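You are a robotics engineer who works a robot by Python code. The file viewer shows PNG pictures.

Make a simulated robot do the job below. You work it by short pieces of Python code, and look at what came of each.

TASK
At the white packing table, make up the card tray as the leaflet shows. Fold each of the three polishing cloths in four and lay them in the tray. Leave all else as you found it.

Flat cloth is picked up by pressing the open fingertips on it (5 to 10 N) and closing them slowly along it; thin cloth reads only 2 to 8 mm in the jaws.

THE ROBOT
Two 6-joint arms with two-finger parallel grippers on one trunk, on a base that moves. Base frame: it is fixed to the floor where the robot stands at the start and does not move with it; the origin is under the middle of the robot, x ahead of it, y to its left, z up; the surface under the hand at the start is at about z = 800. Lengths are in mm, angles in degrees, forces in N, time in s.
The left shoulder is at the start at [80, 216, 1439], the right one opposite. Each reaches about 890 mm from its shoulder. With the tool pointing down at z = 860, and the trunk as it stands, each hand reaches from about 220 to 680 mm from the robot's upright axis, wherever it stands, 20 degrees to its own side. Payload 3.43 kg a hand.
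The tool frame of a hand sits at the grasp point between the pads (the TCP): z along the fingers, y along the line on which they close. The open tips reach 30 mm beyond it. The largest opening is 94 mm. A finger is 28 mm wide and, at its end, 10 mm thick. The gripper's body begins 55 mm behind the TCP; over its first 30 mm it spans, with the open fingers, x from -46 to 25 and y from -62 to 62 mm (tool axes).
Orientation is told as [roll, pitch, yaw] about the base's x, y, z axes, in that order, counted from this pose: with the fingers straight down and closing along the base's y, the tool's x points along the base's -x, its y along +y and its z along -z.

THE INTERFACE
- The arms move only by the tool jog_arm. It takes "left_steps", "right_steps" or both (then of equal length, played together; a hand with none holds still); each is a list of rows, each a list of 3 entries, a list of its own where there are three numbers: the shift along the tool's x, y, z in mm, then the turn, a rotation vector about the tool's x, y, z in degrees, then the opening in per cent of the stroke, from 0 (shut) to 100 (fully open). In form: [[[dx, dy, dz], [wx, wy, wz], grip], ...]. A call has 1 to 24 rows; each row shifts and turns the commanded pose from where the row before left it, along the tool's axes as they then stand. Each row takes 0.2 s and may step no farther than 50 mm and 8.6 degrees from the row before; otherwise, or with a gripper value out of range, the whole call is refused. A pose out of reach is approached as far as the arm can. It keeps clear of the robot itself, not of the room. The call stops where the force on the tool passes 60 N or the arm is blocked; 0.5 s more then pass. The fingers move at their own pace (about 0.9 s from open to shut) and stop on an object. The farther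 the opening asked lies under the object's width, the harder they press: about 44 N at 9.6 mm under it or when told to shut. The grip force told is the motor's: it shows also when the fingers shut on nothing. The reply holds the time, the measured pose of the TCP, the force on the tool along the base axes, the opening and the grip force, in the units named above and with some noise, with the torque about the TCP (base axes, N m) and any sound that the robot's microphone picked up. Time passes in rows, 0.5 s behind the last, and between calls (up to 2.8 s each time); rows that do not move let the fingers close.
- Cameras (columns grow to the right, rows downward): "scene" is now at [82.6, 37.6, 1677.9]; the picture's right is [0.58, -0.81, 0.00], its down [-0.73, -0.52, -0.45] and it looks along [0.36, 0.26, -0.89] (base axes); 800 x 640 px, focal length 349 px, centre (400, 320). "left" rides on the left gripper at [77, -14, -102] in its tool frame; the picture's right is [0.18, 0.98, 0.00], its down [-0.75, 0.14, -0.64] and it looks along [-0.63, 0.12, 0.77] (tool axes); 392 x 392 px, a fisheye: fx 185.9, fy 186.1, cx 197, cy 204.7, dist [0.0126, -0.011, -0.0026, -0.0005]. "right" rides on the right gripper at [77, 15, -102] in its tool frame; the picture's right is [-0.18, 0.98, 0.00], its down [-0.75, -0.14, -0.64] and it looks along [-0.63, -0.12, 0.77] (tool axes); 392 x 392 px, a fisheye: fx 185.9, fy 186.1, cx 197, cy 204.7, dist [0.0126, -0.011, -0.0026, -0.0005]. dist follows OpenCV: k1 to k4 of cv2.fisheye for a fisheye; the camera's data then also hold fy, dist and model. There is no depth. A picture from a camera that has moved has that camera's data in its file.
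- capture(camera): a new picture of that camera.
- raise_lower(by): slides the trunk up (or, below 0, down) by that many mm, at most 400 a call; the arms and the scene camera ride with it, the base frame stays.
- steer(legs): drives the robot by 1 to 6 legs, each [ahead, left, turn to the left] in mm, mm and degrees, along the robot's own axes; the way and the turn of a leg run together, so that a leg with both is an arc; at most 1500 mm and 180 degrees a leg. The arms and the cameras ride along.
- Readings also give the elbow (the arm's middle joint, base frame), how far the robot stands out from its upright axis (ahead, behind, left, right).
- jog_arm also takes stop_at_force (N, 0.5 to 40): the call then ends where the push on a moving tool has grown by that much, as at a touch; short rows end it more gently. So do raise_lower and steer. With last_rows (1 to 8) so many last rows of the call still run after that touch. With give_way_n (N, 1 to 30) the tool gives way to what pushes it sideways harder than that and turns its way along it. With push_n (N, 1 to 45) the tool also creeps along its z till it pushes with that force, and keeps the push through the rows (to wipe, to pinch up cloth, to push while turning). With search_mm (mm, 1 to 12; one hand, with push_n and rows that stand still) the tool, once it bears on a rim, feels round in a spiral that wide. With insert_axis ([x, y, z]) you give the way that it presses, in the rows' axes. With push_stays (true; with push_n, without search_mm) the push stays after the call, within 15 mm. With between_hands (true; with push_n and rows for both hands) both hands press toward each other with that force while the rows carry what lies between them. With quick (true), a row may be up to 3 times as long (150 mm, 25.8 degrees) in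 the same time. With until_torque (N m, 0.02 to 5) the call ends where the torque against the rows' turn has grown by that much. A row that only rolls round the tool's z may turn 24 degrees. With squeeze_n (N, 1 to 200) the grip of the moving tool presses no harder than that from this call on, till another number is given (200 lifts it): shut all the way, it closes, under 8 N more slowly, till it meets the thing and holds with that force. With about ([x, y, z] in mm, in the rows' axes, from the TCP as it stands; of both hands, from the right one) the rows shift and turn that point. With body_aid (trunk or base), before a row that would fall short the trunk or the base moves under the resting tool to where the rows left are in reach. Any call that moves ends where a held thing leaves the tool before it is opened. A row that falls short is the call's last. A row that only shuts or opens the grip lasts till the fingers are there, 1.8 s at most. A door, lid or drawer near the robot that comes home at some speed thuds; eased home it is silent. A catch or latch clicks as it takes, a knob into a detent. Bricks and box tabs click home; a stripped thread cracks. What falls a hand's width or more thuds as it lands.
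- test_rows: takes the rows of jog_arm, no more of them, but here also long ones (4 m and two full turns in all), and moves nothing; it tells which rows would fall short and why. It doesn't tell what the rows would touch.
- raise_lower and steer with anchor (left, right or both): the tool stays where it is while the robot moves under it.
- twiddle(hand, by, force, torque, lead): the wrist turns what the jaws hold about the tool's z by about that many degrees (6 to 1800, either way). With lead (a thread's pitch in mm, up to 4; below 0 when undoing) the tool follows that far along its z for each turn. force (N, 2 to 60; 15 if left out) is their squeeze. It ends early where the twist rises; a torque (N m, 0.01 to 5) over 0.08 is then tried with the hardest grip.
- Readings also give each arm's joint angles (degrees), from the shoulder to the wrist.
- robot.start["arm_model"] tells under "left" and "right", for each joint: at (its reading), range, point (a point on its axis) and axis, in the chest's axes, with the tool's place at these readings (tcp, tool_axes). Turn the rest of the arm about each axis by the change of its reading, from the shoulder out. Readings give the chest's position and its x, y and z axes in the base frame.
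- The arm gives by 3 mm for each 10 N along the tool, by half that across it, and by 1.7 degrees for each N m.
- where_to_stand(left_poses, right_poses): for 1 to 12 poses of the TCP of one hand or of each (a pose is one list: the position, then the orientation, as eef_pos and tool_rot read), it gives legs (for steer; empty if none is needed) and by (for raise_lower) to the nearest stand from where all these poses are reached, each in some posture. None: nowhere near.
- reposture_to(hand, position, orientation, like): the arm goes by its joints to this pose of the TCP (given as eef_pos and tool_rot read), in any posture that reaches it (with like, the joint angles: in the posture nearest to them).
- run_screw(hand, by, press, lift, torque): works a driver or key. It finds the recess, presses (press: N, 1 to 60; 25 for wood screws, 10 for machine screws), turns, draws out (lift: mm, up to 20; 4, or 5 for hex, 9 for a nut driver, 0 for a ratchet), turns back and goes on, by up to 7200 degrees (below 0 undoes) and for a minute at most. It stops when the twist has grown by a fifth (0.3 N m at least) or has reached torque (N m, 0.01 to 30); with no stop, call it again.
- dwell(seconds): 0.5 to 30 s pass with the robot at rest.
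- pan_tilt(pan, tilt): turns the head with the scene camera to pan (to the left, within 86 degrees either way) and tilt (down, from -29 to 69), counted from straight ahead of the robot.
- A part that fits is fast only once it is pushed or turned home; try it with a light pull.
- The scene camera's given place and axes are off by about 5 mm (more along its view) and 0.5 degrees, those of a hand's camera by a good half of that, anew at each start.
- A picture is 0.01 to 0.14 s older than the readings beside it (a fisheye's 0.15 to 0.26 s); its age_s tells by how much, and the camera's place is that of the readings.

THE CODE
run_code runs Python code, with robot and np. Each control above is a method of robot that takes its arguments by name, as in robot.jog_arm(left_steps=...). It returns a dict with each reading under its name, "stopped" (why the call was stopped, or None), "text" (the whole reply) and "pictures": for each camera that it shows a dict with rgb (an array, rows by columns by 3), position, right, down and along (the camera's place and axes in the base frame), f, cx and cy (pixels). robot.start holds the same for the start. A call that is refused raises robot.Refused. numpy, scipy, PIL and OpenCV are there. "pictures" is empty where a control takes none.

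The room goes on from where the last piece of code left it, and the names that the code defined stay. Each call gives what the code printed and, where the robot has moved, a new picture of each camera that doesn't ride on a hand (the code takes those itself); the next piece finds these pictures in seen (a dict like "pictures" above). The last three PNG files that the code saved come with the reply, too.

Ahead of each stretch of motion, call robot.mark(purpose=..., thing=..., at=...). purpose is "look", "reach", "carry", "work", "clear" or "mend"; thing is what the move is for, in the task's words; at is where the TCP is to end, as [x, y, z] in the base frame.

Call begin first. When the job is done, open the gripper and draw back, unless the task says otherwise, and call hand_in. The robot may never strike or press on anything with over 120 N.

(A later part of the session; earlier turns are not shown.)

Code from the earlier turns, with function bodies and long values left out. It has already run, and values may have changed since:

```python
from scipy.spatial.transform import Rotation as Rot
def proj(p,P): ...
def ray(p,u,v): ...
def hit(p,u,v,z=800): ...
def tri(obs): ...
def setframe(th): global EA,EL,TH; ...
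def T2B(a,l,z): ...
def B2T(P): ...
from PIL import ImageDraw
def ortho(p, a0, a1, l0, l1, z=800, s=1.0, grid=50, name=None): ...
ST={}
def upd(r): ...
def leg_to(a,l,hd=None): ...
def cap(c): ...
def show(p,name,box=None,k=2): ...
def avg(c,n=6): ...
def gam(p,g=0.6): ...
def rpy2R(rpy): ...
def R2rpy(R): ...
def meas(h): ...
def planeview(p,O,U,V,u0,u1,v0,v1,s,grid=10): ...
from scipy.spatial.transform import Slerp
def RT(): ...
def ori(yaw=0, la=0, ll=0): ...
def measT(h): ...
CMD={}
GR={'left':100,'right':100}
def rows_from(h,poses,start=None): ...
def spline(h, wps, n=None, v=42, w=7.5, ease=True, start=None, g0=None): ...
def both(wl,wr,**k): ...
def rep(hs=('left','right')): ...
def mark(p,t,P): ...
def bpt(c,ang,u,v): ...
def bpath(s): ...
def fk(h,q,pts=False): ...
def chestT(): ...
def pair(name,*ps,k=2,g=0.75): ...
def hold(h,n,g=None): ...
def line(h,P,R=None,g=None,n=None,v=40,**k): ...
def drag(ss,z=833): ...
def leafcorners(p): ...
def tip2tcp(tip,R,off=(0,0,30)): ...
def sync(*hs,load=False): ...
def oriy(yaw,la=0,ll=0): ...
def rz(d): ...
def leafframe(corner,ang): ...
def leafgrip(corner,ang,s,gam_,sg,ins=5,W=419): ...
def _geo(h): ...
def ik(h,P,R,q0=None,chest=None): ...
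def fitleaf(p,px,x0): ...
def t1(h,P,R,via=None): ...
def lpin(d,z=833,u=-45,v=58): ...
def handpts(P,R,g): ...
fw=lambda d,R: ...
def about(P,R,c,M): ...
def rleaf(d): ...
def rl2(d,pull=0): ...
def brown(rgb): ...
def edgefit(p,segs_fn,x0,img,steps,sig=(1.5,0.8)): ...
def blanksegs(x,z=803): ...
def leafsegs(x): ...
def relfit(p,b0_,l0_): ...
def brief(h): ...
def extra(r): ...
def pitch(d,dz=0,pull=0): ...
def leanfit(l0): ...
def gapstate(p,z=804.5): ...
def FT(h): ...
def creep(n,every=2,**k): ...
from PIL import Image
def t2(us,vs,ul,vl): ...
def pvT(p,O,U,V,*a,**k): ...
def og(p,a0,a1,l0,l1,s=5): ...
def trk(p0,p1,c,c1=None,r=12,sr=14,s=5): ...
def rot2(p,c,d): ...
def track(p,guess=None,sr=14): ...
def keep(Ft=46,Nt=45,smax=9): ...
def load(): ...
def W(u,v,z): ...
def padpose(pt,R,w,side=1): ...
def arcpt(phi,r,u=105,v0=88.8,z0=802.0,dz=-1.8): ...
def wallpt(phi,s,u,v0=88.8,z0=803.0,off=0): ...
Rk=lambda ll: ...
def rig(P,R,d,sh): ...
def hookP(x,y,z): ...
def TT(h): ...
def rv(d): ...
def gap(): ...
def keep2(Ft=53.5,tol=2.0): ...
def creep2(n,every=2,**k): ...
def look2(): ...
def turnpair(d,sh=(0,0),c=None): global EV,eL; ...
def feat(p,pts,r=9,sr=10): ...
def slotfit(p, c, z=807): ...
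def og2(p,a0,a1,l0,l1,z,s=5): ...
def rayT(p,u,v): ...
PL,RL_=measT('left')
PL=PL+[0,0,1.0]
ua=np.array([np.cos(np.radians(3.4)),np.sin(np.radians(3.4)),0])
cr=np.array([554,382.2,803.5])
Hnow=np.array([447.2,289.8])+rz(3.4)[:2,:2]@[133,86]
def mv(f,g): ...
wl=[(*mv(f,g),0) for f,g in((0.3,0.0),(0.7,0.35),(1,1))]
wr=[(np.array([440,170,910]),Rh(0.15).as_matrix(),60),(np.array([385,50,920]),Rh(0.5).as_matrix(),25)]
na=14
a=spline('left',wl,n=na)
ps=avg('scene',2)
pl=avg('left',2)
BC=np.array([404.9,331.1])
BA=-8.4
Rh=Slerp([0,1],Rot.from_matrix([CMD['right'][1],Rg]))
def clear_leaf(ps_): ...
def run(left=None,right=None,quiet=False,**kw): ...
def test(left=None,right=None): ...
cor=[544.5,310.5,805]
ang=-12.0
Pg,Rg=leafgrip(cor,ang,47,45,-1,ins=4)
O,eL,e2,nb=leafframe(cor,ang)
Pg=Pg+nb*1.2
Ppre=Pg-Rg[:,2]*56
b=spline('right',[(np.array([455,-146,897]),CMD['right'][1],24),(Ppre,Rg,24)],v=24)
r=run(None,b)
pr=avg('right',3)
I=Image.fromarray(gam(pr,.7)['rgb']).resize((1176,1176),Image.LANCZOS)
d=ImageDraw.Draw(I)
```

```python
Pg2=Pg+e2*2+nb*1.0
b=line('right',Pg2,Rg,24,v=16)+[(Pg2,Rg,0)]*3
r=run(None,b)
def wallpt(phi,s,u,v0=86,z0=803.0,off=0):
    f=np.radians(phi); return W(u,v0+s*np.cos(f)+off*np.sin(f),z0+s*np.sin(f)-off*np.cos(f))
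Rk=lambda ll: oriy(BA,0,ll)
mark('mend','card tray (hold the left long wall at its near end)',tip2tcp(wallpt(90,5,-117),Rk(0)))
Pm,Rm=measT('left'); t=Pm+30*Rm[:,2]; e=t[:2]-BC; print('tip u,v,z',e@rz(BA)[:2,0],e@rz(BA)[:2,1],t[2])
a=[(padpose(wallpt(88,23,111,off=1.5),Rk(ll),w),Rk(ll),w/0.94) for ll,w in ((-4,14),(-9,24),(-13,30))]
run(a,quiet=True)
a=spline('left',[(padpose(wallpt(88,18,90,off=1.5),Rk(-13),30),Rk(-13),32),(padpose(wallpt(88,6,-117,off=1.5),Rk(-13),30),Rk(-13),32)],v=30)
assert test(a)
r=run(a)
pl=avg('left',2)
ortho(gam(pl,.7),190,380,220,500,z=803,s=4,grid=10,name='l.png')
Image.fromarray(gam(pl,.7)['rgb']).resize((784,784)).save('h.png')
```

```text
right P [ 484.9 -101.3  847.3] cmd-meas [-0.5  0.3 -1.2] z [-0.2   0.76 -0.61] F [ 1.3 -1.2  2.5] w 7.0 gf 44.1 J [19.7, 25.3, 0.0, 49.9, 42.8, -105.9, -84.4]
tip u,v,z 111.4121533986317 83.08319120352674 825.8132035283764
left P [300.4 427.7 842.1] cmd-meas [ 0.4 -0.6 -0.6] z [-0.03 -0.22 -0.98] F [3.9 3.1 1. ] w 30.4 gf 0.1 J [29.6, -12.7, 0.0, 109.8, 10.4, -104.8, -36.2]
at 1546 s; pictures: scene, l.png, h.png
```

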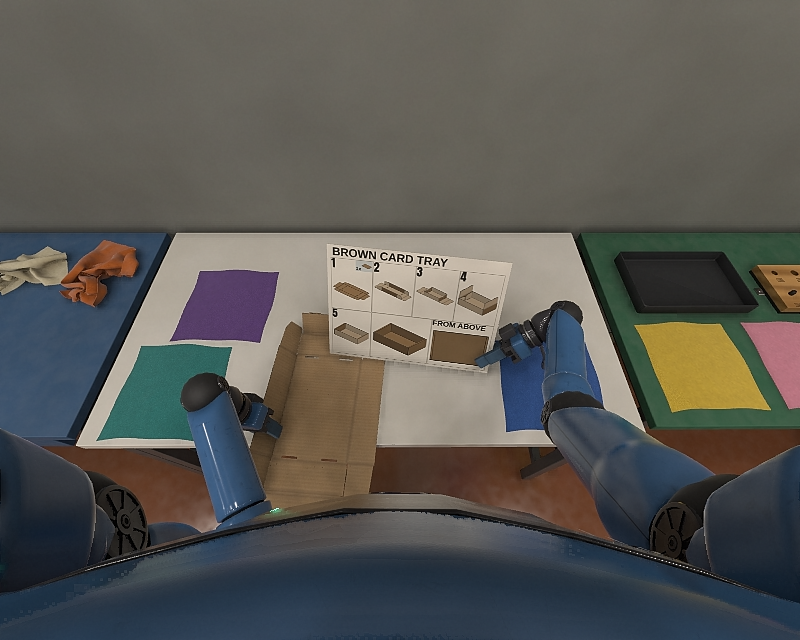

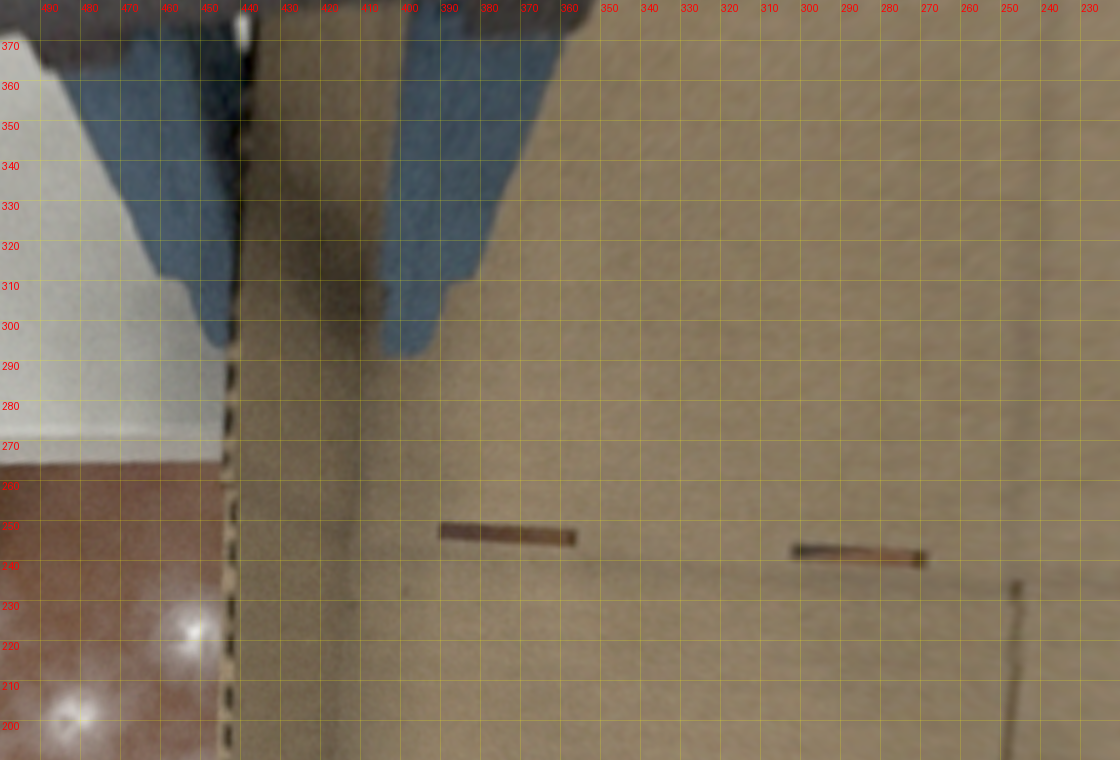

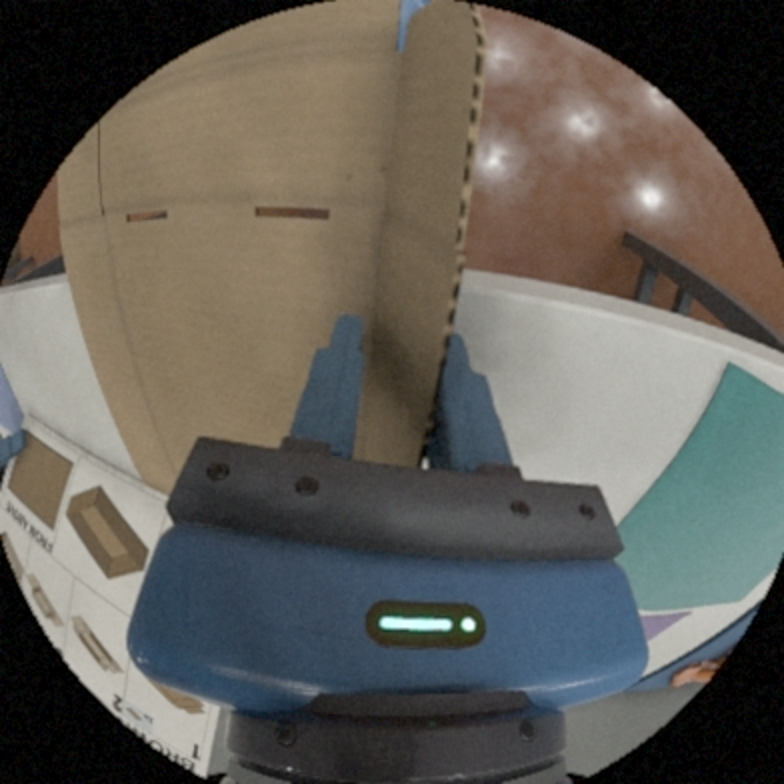

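```python
BA=-3.2; BC=np.array([243.5,329])+127*rz(BA)[:2,0]
a=[]
for ph,ll,w,v_ in ((90,-11,28,12),(90,-8,24,7),(90,-5,18,4),(90,-2,12,2.5),(90,0,8,1.5)):
    a.append((padpose(wallpt(ph,6,-74,off=1+v_),Rk(ll),w),Rk(ll),w/0.94))
Pf=tip2tcp(wallpt(90,6,-74),Rk(0))
r=run(a+[(Pf,Rk(0),0)]*3)
# overbend and carry back, about the right grip
PR,RR_=CMD['right']; cR=np.array([*PR[:2],803])
def pose(ph,s,g):
    P,R=tip2tcp(wallpt(ph,s,-74),Rk(ph-90)),Rk(ph-90)
    P,R=about(P,R,cR,rz(-5.2*g)); return P,R
print(pose(90,6,1)[0])
mark('work','card tray (crease the left long wall)',pose(90,6,1)[0])
a=spline('left',[(*pose(105,7,0.3),0),(*pose(124,9,0.7),0),(*pose(124,9,0.8),0),(*pose(90,6,1),0)],v=25,w=6)
assert test(a)
r=run(a); rep()
r=run([(CMD['left'][0],CMD['left'][1],22)]*2)
pl=avg('left',2)
ortho(gam(pl,.7),190,400,220,500,z=803,s=4,grid=10,name='l.png')
Image.fromarray(gam(pl,.7)['rgb']).resize((784,784)).save('h.png')
```

```text
left P [301.6 411.  840.1] cmd-meas [-0.3  0.9 -1.1] z [ 0.   -0.01 -1.  ] F [3.  0.4 6.5] w 6.3 gf 43.7 J [18.3, -17.4, 0.0, 114.1, 0.7, -96.8, -22.0]
[348.45765628 426.3984205  839.        ]
left P [348.3 426.1 840.6] cmd-meas [ 0.1  0.3 -1.6] z [ 0.   -0.01 -1.  ] F [ 0.2 -0.6  4.2] w 6.3 gf 43.7 J [18.1, -9.7, 0.0, 107.7, 0.5, -97.9, -27.0]
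left P [348.3 426.1 840.6] cmd-meas [ 0.1  0.3 -1.6] z [ 0.   -0.01 -1.  ] F [ 0.2 -0.6  4.2] w 6.3 gf 43.7 J [18.1, -9.7, 0.0, 107.7, 0.5, -97.9, -27.0]
right P [ 484.5 -101.2  847.1] cmd-meas [-0.1  0.2 -1. ] z [-0.19  0.78 -0.6 ] F [1.1 0.8 1.3] w 7.0 gf 44.4 J [20.0, 25.0, 0.0, 49.8, 43.8, -105.7, -84.4]
left P [348.  426.6 840.3] cmd-meas [ 0.5 -0.2 -1.3] z [ 0.   -0.02 -1.  ] F [2.1 2.7 1.6] w 20.6 gf 0.3 J [18.5, -9.7, 0.0, 107.7, 1.0, -98.0, -27.5]
at 1557 s; pictures: scene, l.png, h.png
```

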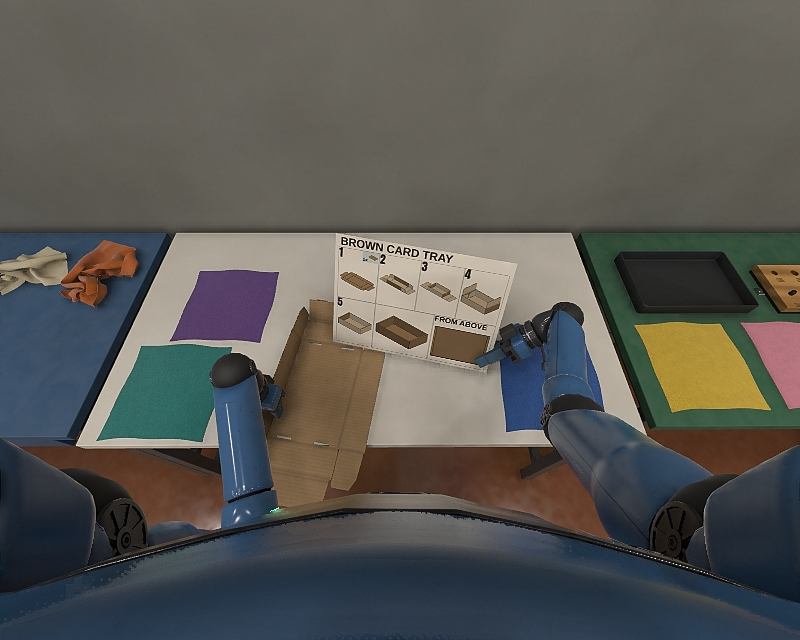

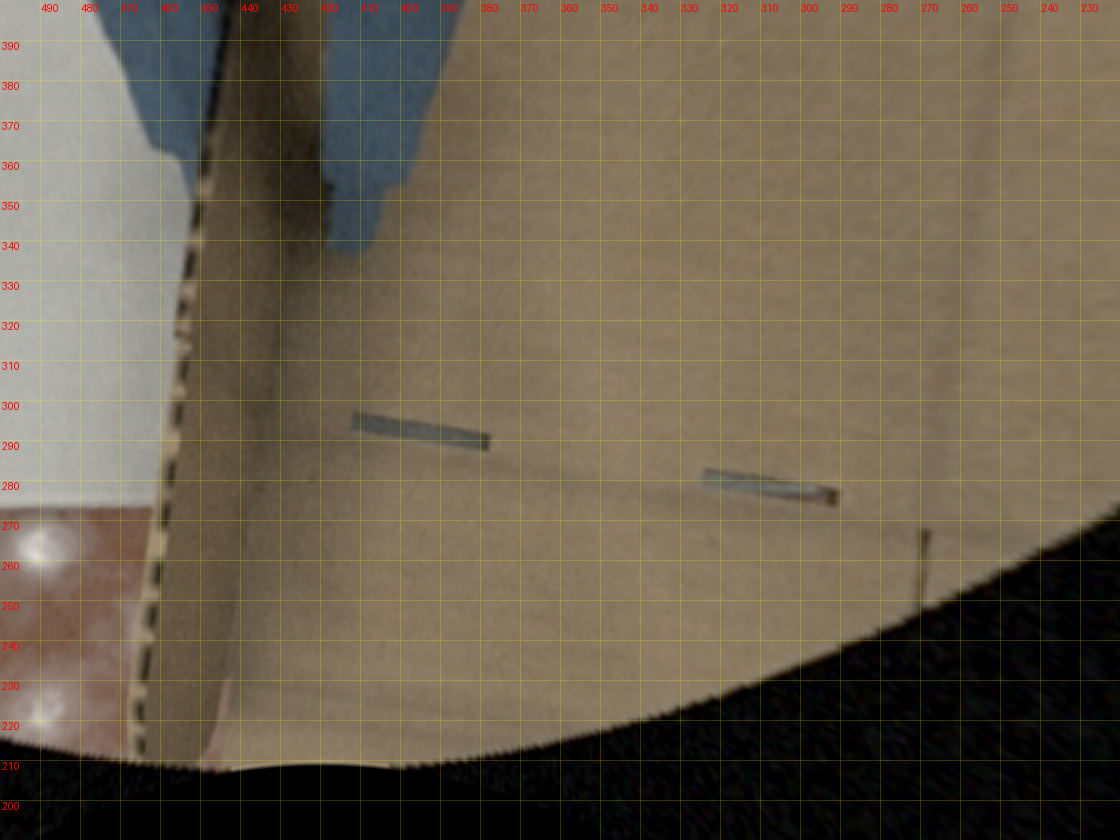

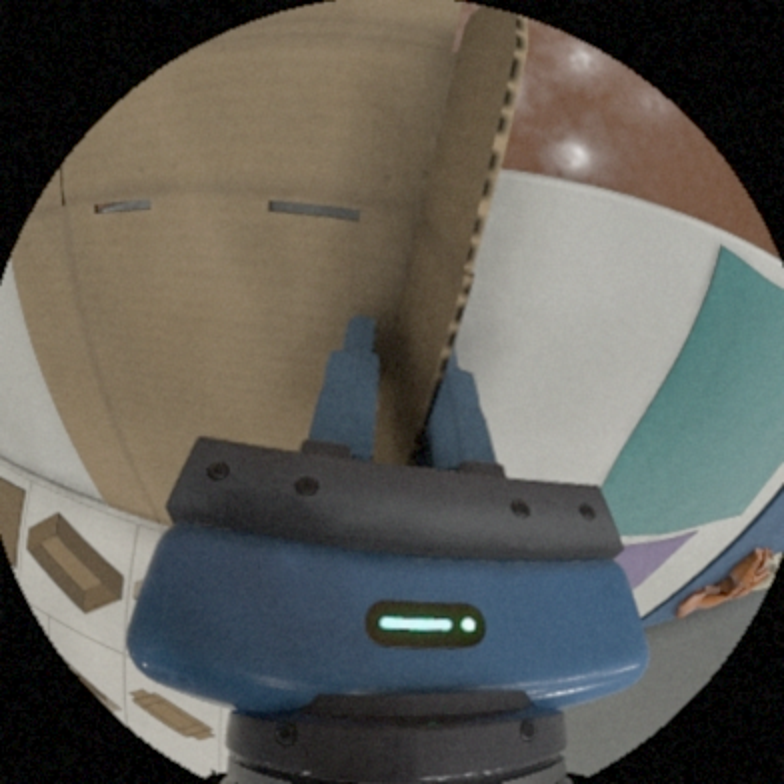

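```python
r=run([(CMD['left'][0],CMD['left'][1],100)]*3)
pl=avg('left',2); ps=cap('scene')
ortho(gam(pl,.7),190,400,220,520,z=803,s=4,grid=10,name='l.png')
Image.fromarray(gam(pl,.7)['rgb']).resize((784,784)).save('h.png')
print(B2T(pl['position']))
```

```text
left P [347.2 425.5 841.3] cmd-meas [ 1.3  0.9 -2.3] z [ 0. -0. -1.] F [3.4 1.4 1.6] w 93.8 gf 0.0 J [17.8, -9.9, 0.0, 108.1, 0.2, -98.0, -26.4]
[267.47921481 423.67142002 943.05      ]
at 1563 s; pictures: scene, l.png, h.png
```

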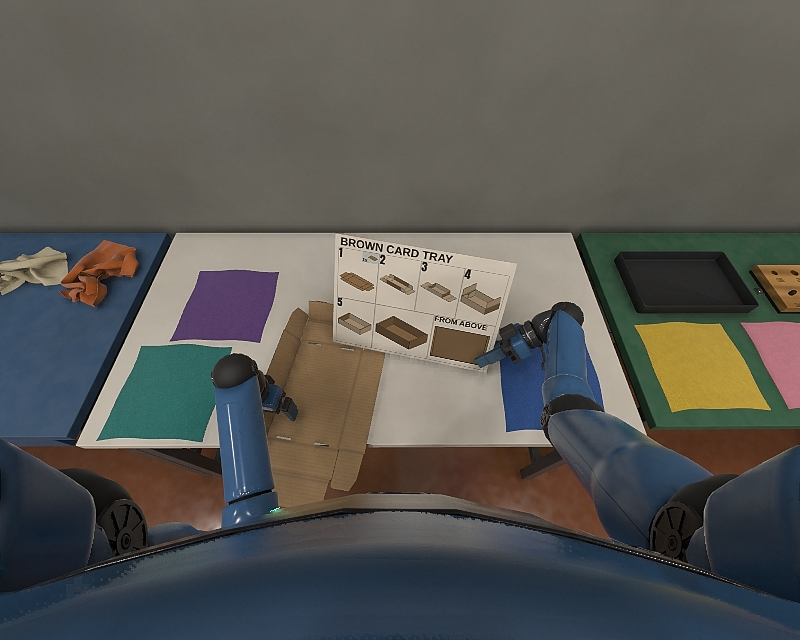

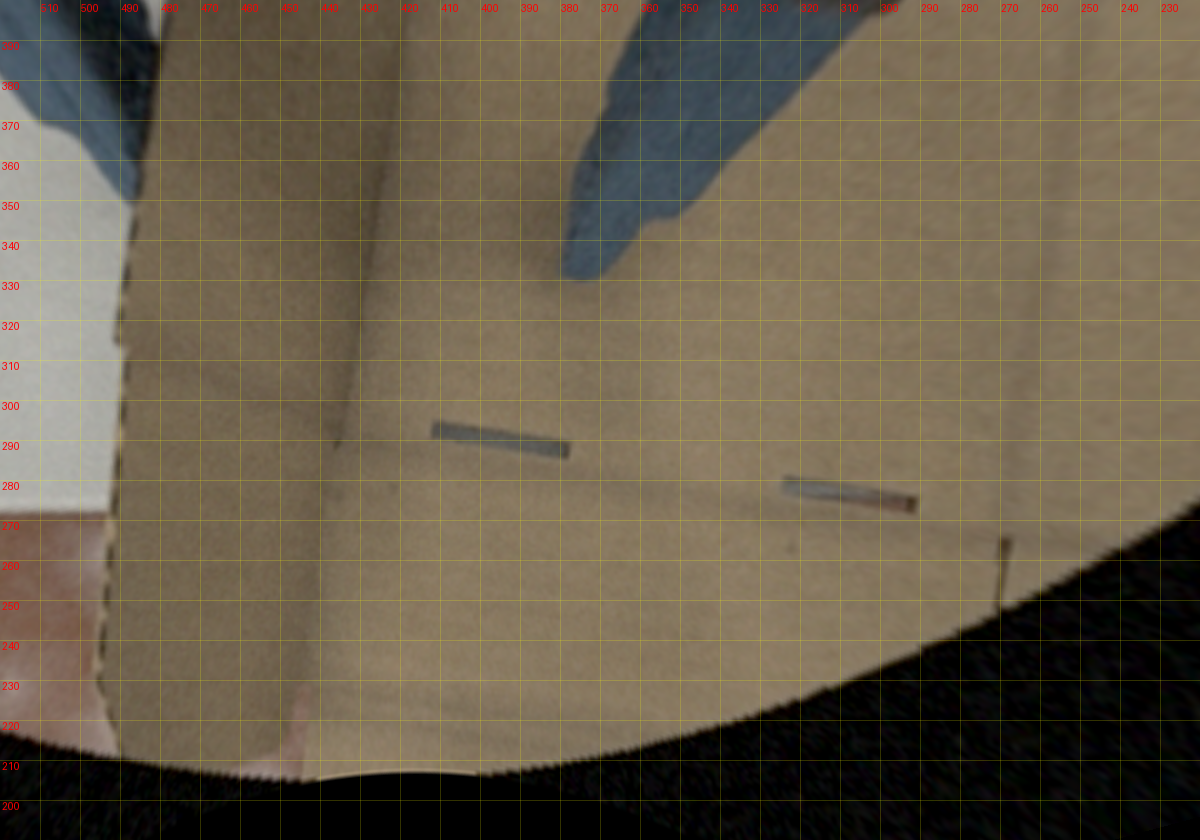

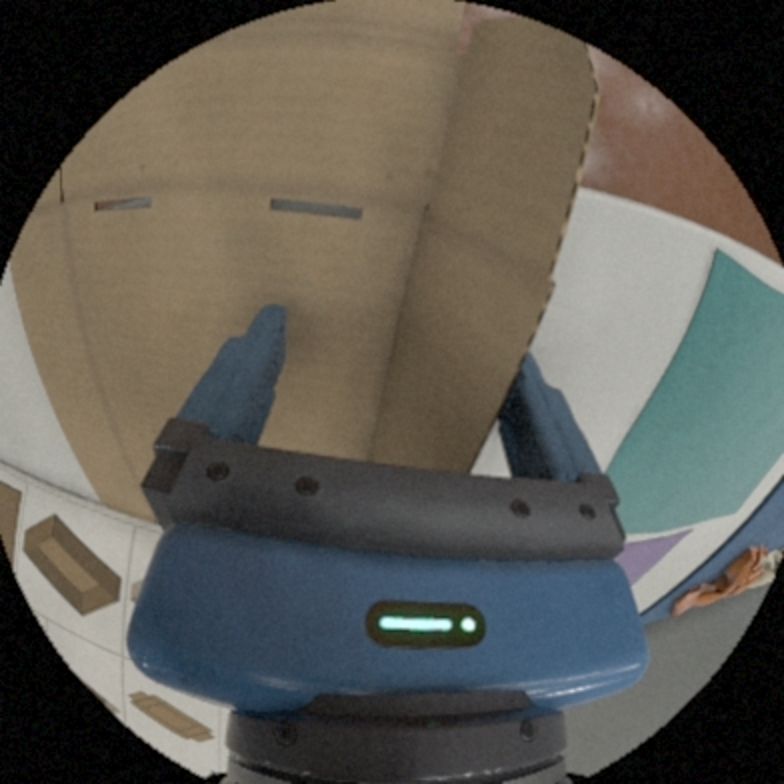

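```python
BA=-8.8; BC=np.array([408.8,332.1])
mark('mend','card tray (hold the left long wall at its near end)',tip2tcp(wallpt(90,5,-117),Rk(0)))
Pf=tip2tcp(wallpt(90,5.5,-117),Rk(0))
a=line('left',Pf,Rk(0),62,n=4)+[(Pf,Rk(0),0)]*4
r=run(a)
def dAB():
    d=measT('right')[0]-measT('left')[0]; d[2]=0; return d/np.linalg.norm(d)
d=dAB(); print(d)
mark('mend','leaflet (twist it so that the ear passes the gusset)',CMD['right'][0]-d*90)
a,b=both([(CMD['left'][0]+d*9,rv([-1.2,0,0.8])@CMD['left'][1],0)],[(CMD['right'][0]-d*17,rv(eL*2.0)@CMD['right'][1],0)],v=3)
r=run(a+[a[-1]],b+[b[-1]],quiet=True); print(brief('left'),brief('right'),ST['left_grip_width'],ST['right_grip_width'])
ps=cap('scene'); pl=avg('left',2); pr=avg('right',2)
pair('h.png',pl,pr)
print(relfit(ps,[409,332,-8.8],[545,310,-12.3,30]))
```

```text
left P [305.5 432.  840.6] cmd-meas [ 0.8  3.  -2.1] z [ 0.   -0.02 -1.  ] F [ 5.4 -6.5  4.4] w 6.3 gf 43.8 J [22.6, -15.5, 0.0, 112.7, 0.9, -97.5, -31.2]
[ 0.3179481  -0.94810812  0.        ]
l P[305.8 432.5 840. ] F[-7.9 25.8  2.1] T[ 0.53  0.1  -0.07] r P[484.2 -95.7 850.2] F[  8.9 -26.9   0.6] T[ 0.09 -0.43  0.19] 6.6 7.0
[402.8 333.6  -8.2] [540.9 315.4 -11.6  31.8] rel 3.4 corner u,v 139.3 1.6
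(array([402.82104777, 333.57635318,  -8.18980807]), array([540.88915441, 315.36368456, -11.60611351,  31.76086417]))
at 1571 s; pictures: scene, h.png
```

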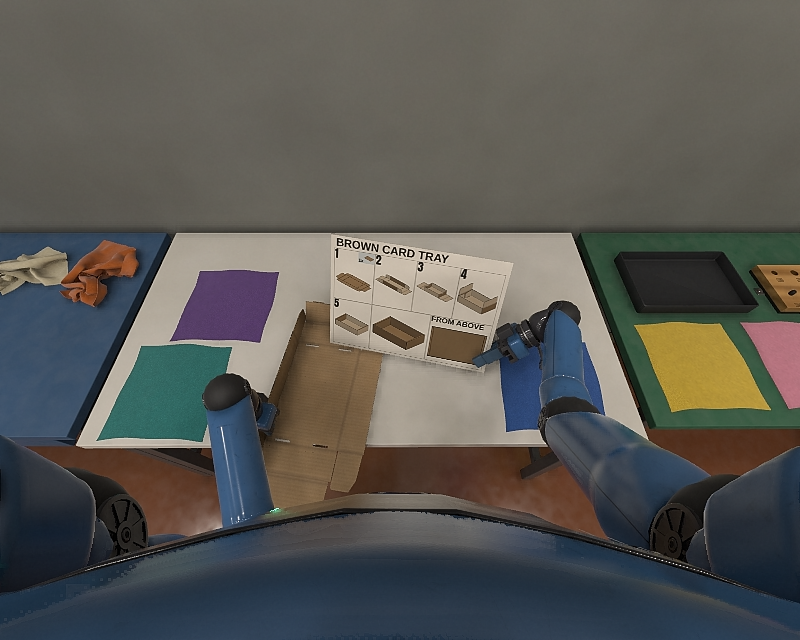

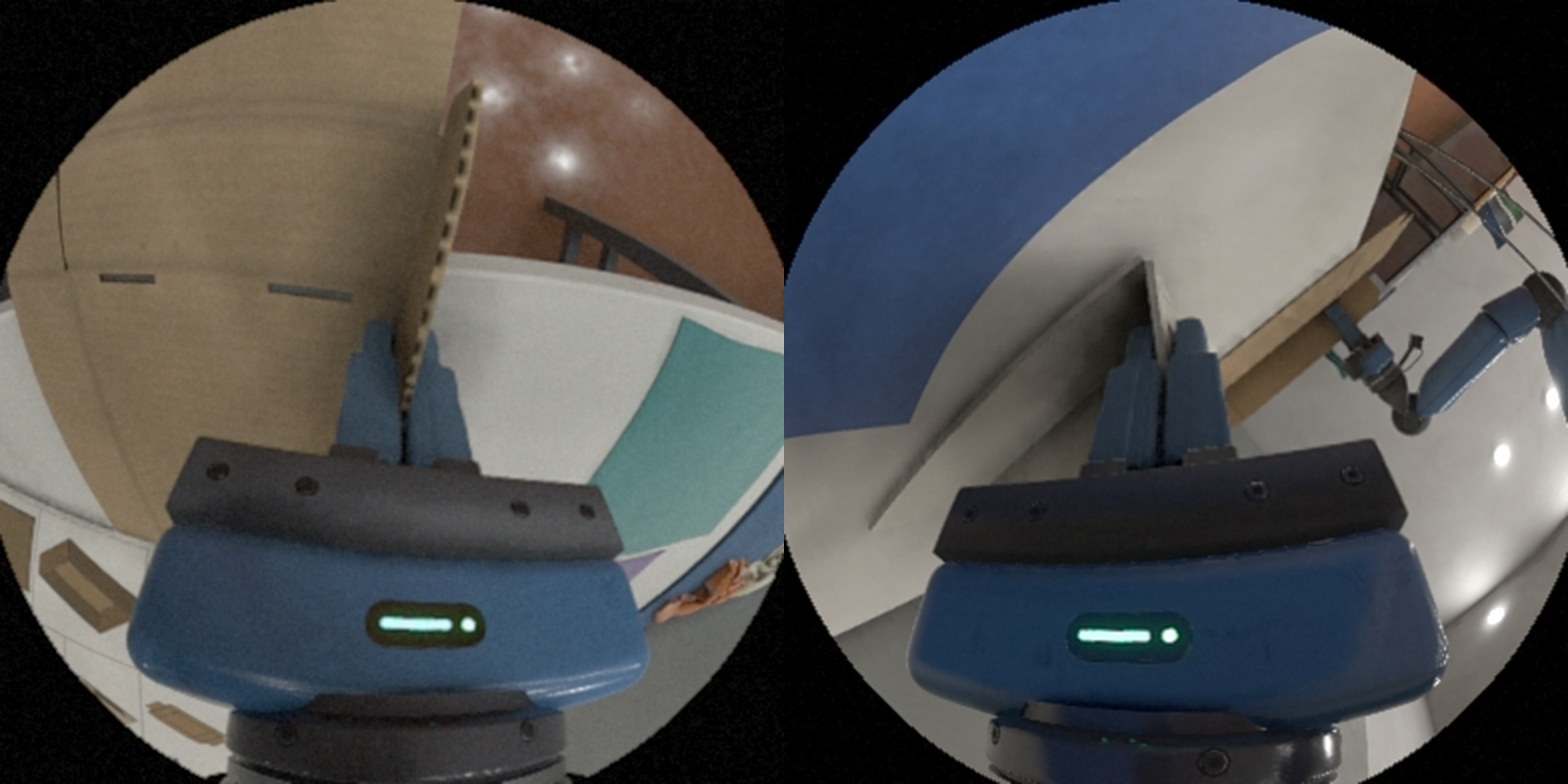

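```python
def blanksegs(x,z=804):
    P=lambda u,v: np.array([*bpt(x[:2],x[2],u,v),z])
    return [(P(-133,-147.5),P(0,-147.5),0),(P(0,-147.5),P(115,-147.5),0),(P(-212,-92),P(-212,-130),0),(P(-135,-145),P(-185,-143),0),(P(-215,-83),P(-262,-83),0)]
XB=np.array([406,333,-8.4]); XL=np.array([541,315,-11.6,31.8])
def fits(p):
    global XB,XL
    XB=edgefit(p,blanksegs,XB,np.clip(brown(p['rgb']),0.05,0.17),np.array([2,2,0.5]))
    XL=edgefit(p,leafsegs,XL,p['rgb'].astype(float).mean(-1)/255,np.array([2,2,0.4,0.5]))
    e=XL[:2]-XB[:2]; return XB[2]-XL[2],e@rz(XB[2])[:2,0],e@rz(XB[2])[:2,1]
print(fits(ps),XB,XL); YAW=dict(left=XB[2],right=XL[2])
def tipc(h): P,R=measT(h); return P+30*R[:,2]
def keep3(Ft=53):
    d=dAB(); f=max(np.linalg.norm(FT('right')),np.linalg.norm(FT('left'))); s=np.clip((Ft-f)*0.9,-4,12)
    w={}
    for h,an in(('left',XB[2]),('right',XL[2])):
        dy=np.clip(an-YAW[h],-1.5,1.5)
        if abs(dy)<0.5: dy=0
        YAW[h]+=dy; P,R=CMD[h]; R2=rz(dy)@R
        w[h]=[(P+(d*s*0.33 if h=='left' else -d*s*0.67),R2,0)]
    if abs(s)<1.5: return None
    a,b=both(w['left'],w['right'],v=2.5); return run(a,b,quiet=True)
def keep3(Ft=53):
    d=dAB(); f=max(np.linalg.norm(FT('right')),np.linalg.norm(FT('left'))); s=np.clip((Ft-f)*0.9,-4,12)
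    if abs(s)<1.5: return None
    w={}
    for h,an in(('left',XB[2]),('right',XL[2])):
        dy=np.clip(an-YAW[h],-1.5,1.5); YAW[h]+=dy; P,R=CMD[h]
        w[h]=[(P+(d*s*0.4 if h=='left' else -d*s*0.6),rz(dy)@R,0)]
    a,b=both(w['left'],w['right'],v=2.5); return run(a,b,quiet=True)
def twist(n,dt=10,every=2,Ft=53):
    for i in range(n):
        r=keep3(Ft)
        if r and r['stopped']: return False
        r=upd(robot.dwell(seconds=dt)); q=fits(cap('scene'))
        if i%every==every-1 or extra(r): print(f"{ST['time_s']:.0f} AB {np.linalg.norm((measT('left')[0]-measT('right')[0])[:2]):.1f} rel {q[0]:.1f} u {q[1]:.1f} v {q[2]:.1f} lean {XL[3]:.1f}",brief('left'),brief('right'),ST['left_grip_width'],ST['right_grip_width'],extra(r))
        if r['stopped'] or np.linalg.norm(FT('right')[:2])<20 or ST['left_grip_width']>16 or ST['right_grip_width']>16: print('STOP',r['stopped'],brief('left'),brief('right')); return False
    return True
keep3(42); keep3(50)
ok=twist(8,dt=10,every=1)
ps=avg('scene',2); pair('h.png',cap('left'),cap('right')); show(gam(ps,.8),'s.png',(270,280,520,420),5)
```

```text
(np.float64(3.1020730543244284), np.float64(118.43355005602552), np.float64(2.6238495196387186)) [422.91854281 329.9976597   -8.45120622] [540.45168762 315.18718247 -11.55327928  31.89824269]
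1588 AB 538.4 rel 6.1 u 128.6 v 5.5 lean 28.7 l P[307.5 425.3 841.4] F[-13.6  41.9   3.4] T[1.31 0.2  0.4 ] r P[481.4 -84.3 852.9] F[ 13.4 -42.6   2.7] T[ 0.05 -0.54 -0.13] 8.4 7.0 []
1600 AB 530.1 rel 8.3 u 135.2 v 8.1 lean 29.1 l P[308.4 422.2 840.8] F[-13.1  42.    1.6] T[1.1  0.17 0.2 ] r P[479.8 -79.4 852.9] F[ 15.  -42.2   2.6] T[ 0.12 -0.41 -0.05] 8.4 7.0 []
1612 AB 524.3 rel 9.7 u 139.2 v 9.9 lean 28.4 l P[308.9 420.3 840.9] F[-14.7  45.8   3.7] T[0.91 0.25 0.11] r P[479.1 -75.6 853.6] F[ 14.7 -44.4   3.4] T[ 0.06 -0.61 -0.07] 8.4 7.0 []
1624 AB 520.2 rel 10.8 u 141.3 v 10.8 lean 28.4 l P[308.7 418.8 840.8] F[-14.9  43.9   2.1] T[1.27 0.33 0.13] r P[478.  -73.1 853.6] F[ 15.7 -44.4   3. ] T[ 0.22 -0.53 -0.19] 8.4 7.0 []
1636 AB 516.5 rel 12.1 u 147.7 v 10.9 lean 28.4 l P[309.5 416.8 840.6] F[-14.7  45.    3.2] T[1.37 0.52 0.06] r P[478.1 -71.4 853.5] F[ 16.7 -45.    3.7] T[ 0.44 -0.65 -0.19] 8.4 7.0 []
1649 AB 512.6 rel 13.4 u 147.2 v 11.3 lean 28.2 l P[309.8 415.5 840.9] F[-16.6  47.7   4. ] T[ 1.35  0.31 -0.13] r P[477.4 -68.9 854.2] F[ 17.3 -46.4   3.6] T[ 0.18 -0.62 -0.02] 8.4 7.0 []
1661 AB 509.6 rel 14.4 u 152.3 v 11.8 lean 28.1 l P[310.2 414.5 840.5] F[-16.9  46.3   4.1] T[ 1.21  0.13 -0.04] r P[476.  -67.4 853.8] F[ 16.6 -44.7   3.7] T[ 0.13 -0.65 -0.04] 8.4 7.0 []
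1672 AB 506.7 rel 15.3 u 154.1 v 11.7 lean 28.3 l P[311.1 412.9 840.6] F[-15.6  47.5   2.9] T[ 1.45  0.19 -0.13] r P[476.1 -66.2 854.4] F[ 17.7 -46.9   3.9] T[ 0.25 -0.48 -0.14] 8.4 7.3 []
at 1675 s; pictures: scene, h.png, s.png
```

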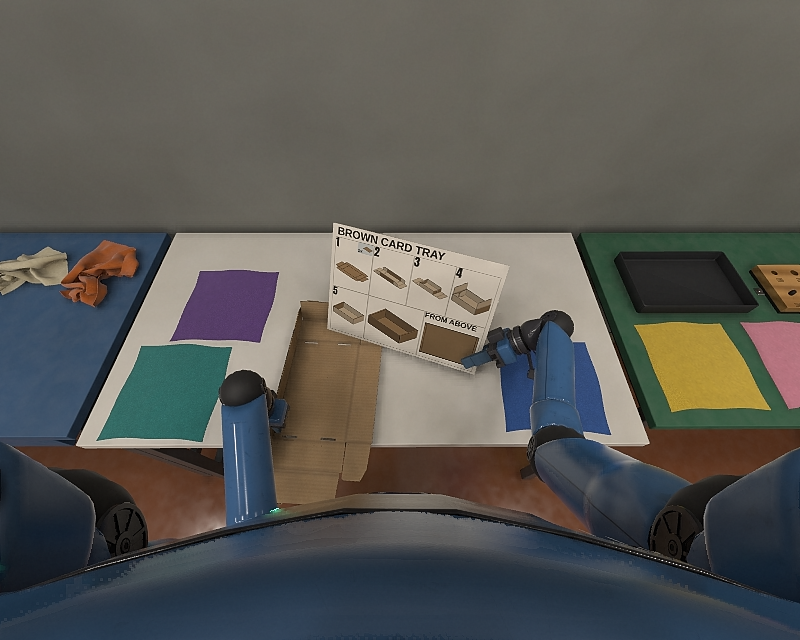

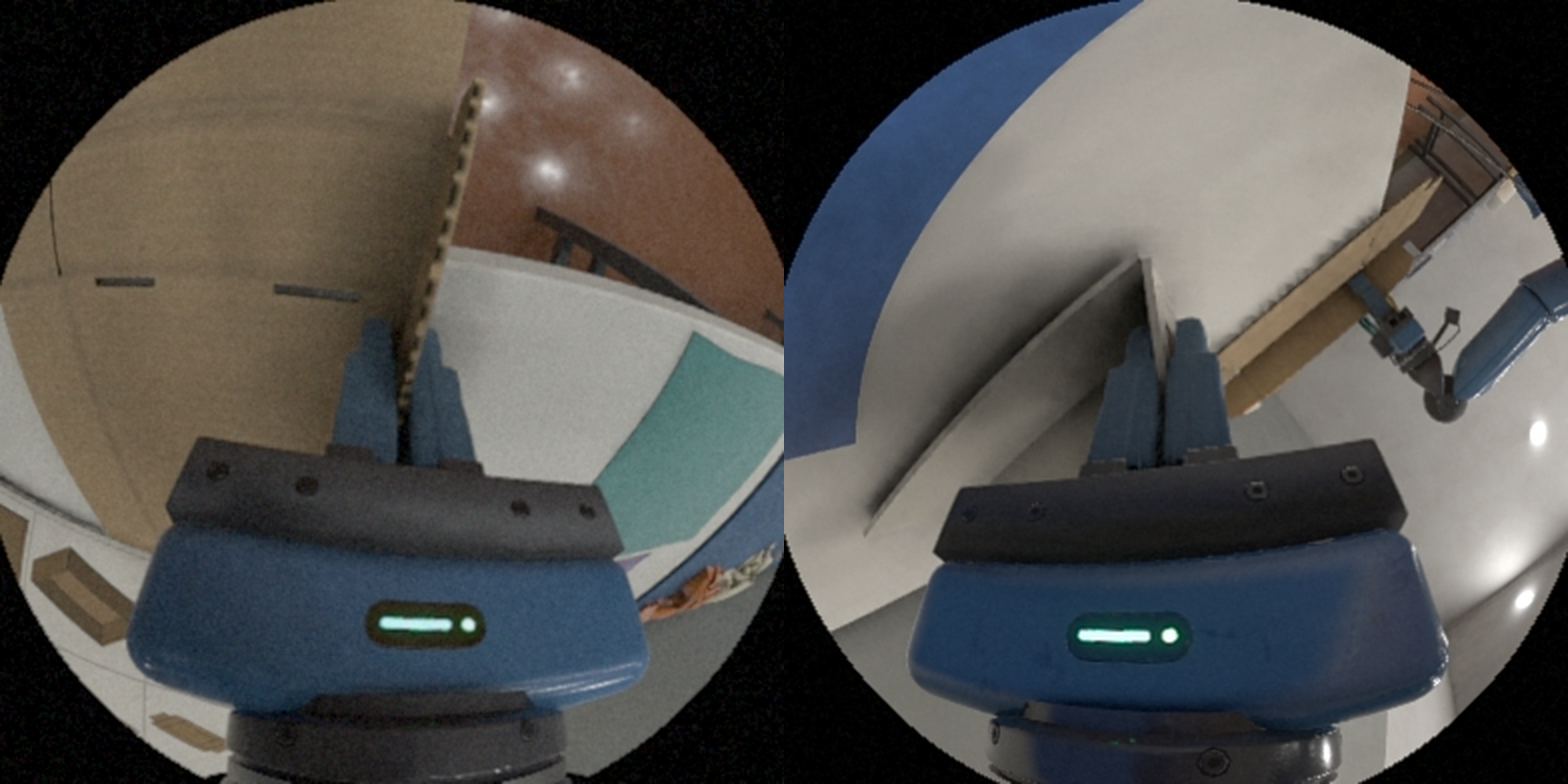

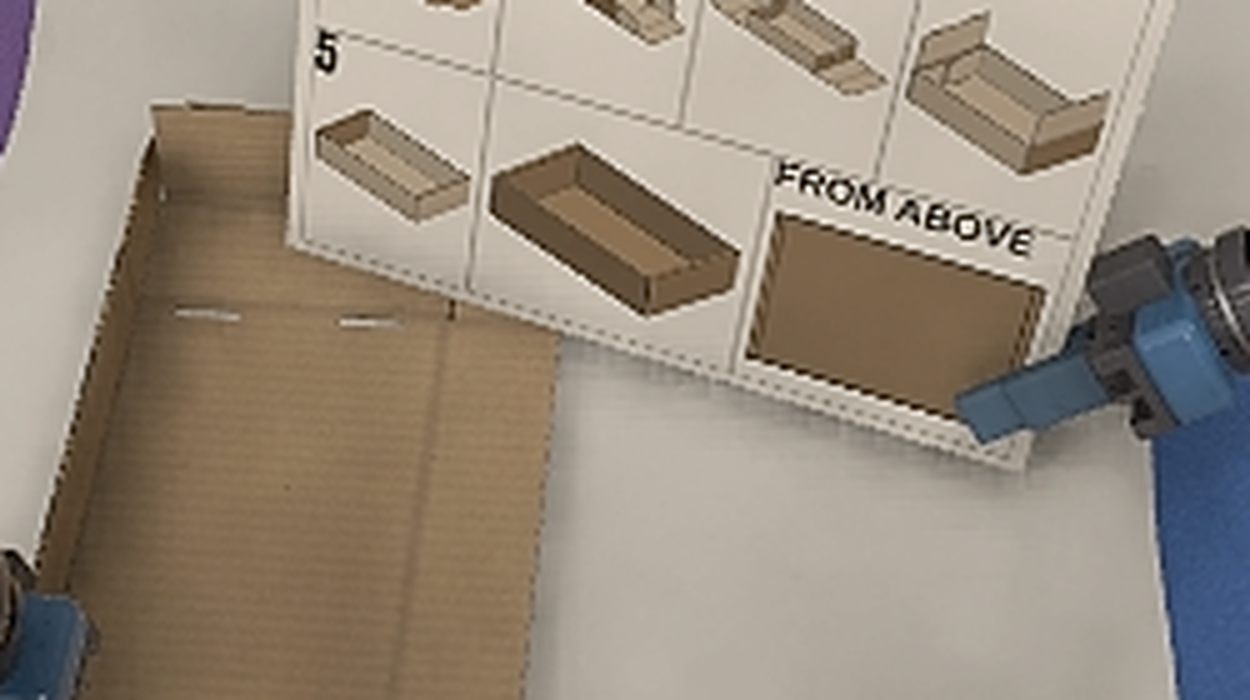

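```python
ok=twist(12,dt=10,every=1,Ft=54)
ps=avg('scene',2); show(gam(ps,.8),'s.png',(270,280,520,420),5)
```

```text
1688 AB 503.3 rel 16.4 u 155.3 v 12.0 lean 28.5 l P[311.2 411.9 840.3] F[-14.9  46.3   2.2] T[ 1.17  0.12 -0.19] r P[476.1 -63.7 853.7] F[ 17.  -46.    2.9] T[ 0.49 -0.43 -0.19] 8.4 7.0 []
1699 AB 500.8 rel 17.0 u 157.7 v 12.0 lean 28.7 l P[311.8 411.1 839.9] F[-17.7  49.    1.9] T[ 1.6  -0.19 -0.31] r P[475.1 -62.3 854.3] F[ 17.1 -48.2   4. ] T[ 0.28 -0.48 -0.2 ] 8.8 7.0 []
1709 AB 499.0 rel 17.6 u 162.5 v 12.1 lean 29.0 l P[312.  410.3 839.9] F[-14.4  47.5   1.9] T[ 1.57  0.63 -0.01] r P[474.7 -61.3 854.1] F[ 17.9 -48.1   4.3] T[ 0.51 -0.21  0.07] 8.4 7.0 []
1721 AB 496.9 rel 18.1 u 156.2 v 11.8 lean 29.1 l P[311.9 409.4 839.7] F[-13.2  48.4   1.3] T[ 1.6   0.6  -0.03] r P[474.3 -60.2 854.5] F[ 17.7 -49.2   2.9] T[ 0.81 -0.21 -0.16] 8.8 7.0 []
1732 AB 495.6 rel 18.6 u 158.6 v 11.7 lean 29.1 l P[312.  408.9 839.6] F[-14.8  47.6   2.2] T[ 1.41  0.11 -0.28] r P[474.1 -59.4 854.1] F[ 17.9 -47.3   4.2] T[ 0.5  -0.26 -0.24] 8.4 7.0 []
1744 AB 493.6 rel 19.1 u 160.3 v 11.5 lean 29.1 l P[312.1 408.  839.2] F[-16.2  48.6   2.5] T[ 1.22  0.36 -0.22] r P[474.  -58.3 854.3] F[ 16.5 -46.    3.1] T[ 0.44 -0.78 -0.16] 8.8 7.0 []
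1756 AB 491.4 rel 19.3 u 161.2 v 11.8 lean 29.1 l P[312.2 407.2 839.4] F[-14.3  47.9   1.8] T[ 1.38  1.29 -0.24] r P[473.7 -56.9 854.1] F[ 17.3 -46.4   5. ] T[ 0.95 -0.31 -0.3 ] 8.8 7.0 []
1768 AB 489.1 rel 19.6 u 161.4 v 11.7 lean 29.3 l P[312.4 406.8 839.6] F[-16.4  51.3   2. ] T[ 1.57  0.09 -0.33] r P[472.6 -55.3 855.1] F[ 18.9 -49.5   5. ] T[ 0.63 -0.45 -0.4 ] 8.8 7.0 []
1778 AB 487.3 rel 19.7 u 167.5 v 12.7 lean 29.2 l P[313.1 406.2 840.2] F[-13.7  48.1   2.5] T[1.32 0.97 0.03] r P[472.1 -54.4 855. ] F[ 17.4 -46.6   5.5] T[ 1.21 -0.22 -0.48] 8.8 7.0 []
1789 AB 484.6 rel 20.0 u 168.6 v 12.1 lean 29.4 l P[313.1 405.3 840.7] F[-16.7  49.5   2.2] T[ 1.73 -0.19 -0.08] r P[471.4 -52.7 855.2] F[ 18.4 -52.1   6. ] T[ 0.84 -0.47 -0.44] 8.8 7.0 []
1799 AB 483.1 rel 20.3 u 167.5 v 12.0 lean 29.5 l P[313.8 404.2 841. ] F[-11.3  47.4   2.7] T[ 1.54  0.89 -0.02] r P[471.2 -52.6 854.6] F[ 17.6 -47.8   5.9] T[ 0.76 -0.72 -0.36] 8.4 7.0 []
1810 AB 481.8 rel 20.7 u 168.3 v 11.3 lean 29.3 l P[313.7 403.5 840.8] F[-10.7  46.1   4.3] T[ 1.48  1.63 -0.03] r P[471.5 -51.8 854.2] F[ 18.1 -47.9   5.6] T[ 1.13 -0.35 -0.45] 8.4 7.3 []
at 1810 s; pictures: scene, s.png
```

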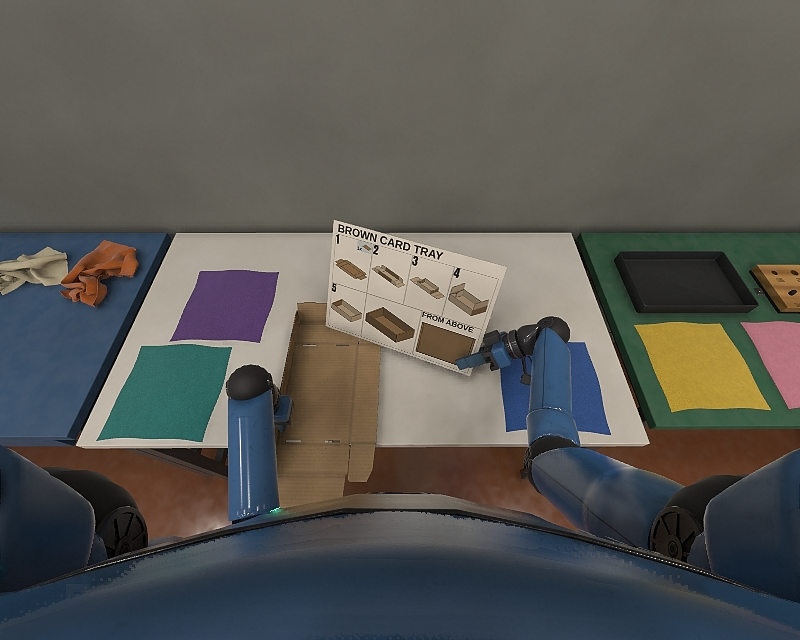

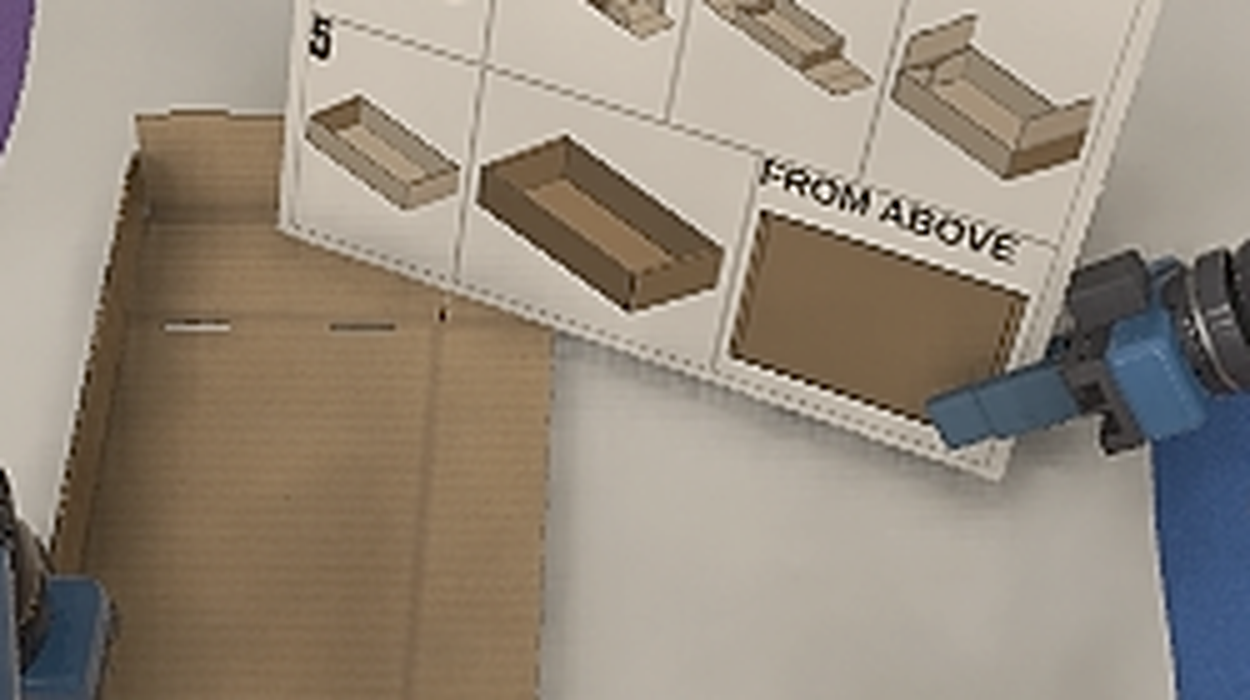

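```python
ok=twist(10,dt=15,every=1,Ft=54)
ps=avg('scene',3); show(gam(ps,.8),'s.png',(270,280,520,420),5)
pair('h.png',avg('left',2),avg('right',2))
```

```text
1825 AB 480.2 rel 21.1 u 169.4 v 11.1 lean 29.3 l P[313.2 402.4 840.8] F[-11.9  46.5   2.7] T[ 1.55  1.57 -0.11] r P[471.2 -51.1 854.5] F[ 18.9 -48.6   6.1] T[ 1.2  -0.39 -0.5 ] 8.4 7.3 []
1840 AB 479.1 rel 21.2 u 169.9 v 11.3 lean 29.4 l P[313.3 401.9 840.8] F[-11.4  44.8   3.3] T[ 1.49  1.61 -0.07] r P[471.  -50.5 854.4] F[ 18.4 -47.3   5.9] T[ 1.33 -0.44 -0.66] 8.4 7.3 []
1856 AB 477.1 rel 21.2 u 170.7 v 11.6 lean 29.4 l P[314.2 401.  840.7] F[-12.8  47.3   2.6] T[ 1.48  1.58 -0.1 ] r P[471.3 -49.4 854.9] F[ 19.5 -48.6   6.3] T[ 1.19 -0.4  -0.68] 8.4 7.3 []
1871 AB 476.2 rel 21.2 u 168.8 v 11.3 lean 29.5 l P[313.8 401.5 841.4] F[-13.7  49.9   1.8] T[ 1.38  0.23 -0.27] r P[470.5 -48.2 855.1] F[ 19.5 -47.7   7.6] T[ 1.06 -0.07 -0.57] 8.8 7.0 []
1887 AB 474.7 rel 21.3 u 168.1 v 11.1 lean 29.5 l P[313.3 401.  841.6] F[-14.8  48.3   2.7] T[ 1.38  1.06 -0.01] r P[469.8 -47.1 855.3] F[ 17.1 -46.2   7.2] T[ 1.98 -0.21 -0.7 ] 8.8 7.0 []
1905 AB 470.6 rel 21.3 u 171.0 v 10.9 lean 34.2 l P[313.5 399.6 843.4] F[-21.9  47.5  10.3] T[ 1.55 -0.73  0.02] r P[469.  -44.6 855.1] F[ 15.7 -42.9   8.2] T[ 0.74 -1.1  -0.41] 8.4 7.0 []
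1921 AB 468.6 rel 21.4 u 166.2 v 11.4 lean 34.5 l P[315.1 399.2 842.9] F[-16.4  43.6  12.3] T[1.5  0.79 0.54] r P[468.1 -43.7 854.9] F[ 14.3 -42.2   6.7] T[ 1.63 -0.7  -0.38] 8.4 7.0 []
1938 AB 465.2 rel 21.0 u 169.8 v 12.4 lean 34.7 l P[315.1 397.7 843.1] F[-10.9  47.2   4.2] T[1.47 1.45 0.18] r P[467.6 -41.8 855.8] F[ 17.8 -46.4   6.7] T[ 1.88 -0.11 -0.46] 8.8 7.0 []
1955 AB 462.4 rel 21.2 u 171.1 v 11.5 lean 34.8 l P[315.4 396.6 843.1] F[-21.8  45.4  15.9] T[1.5  0.29 0.08] r P[467.2 -40.1 856. ] F[ 13.7 -44.    8.9] T[ 1.73 -0.92 -0.85] 8.4 7.0 []
1971 AB 460.9 rel 21.0 u 177.3 v 12.0 lean 34.9 l P[315.9 396.2 842.8] F[-12.1  44.8   8.7] T[1.25 1.06 0.47] r P[466.4 -39.4 855.5] F[ 17.6 -44.7   6.6] T[ 1.85 -0.18 -0.5 ] 8.4 7.0 []
at 1976 s; pictures: scene, s.png, h.png
```

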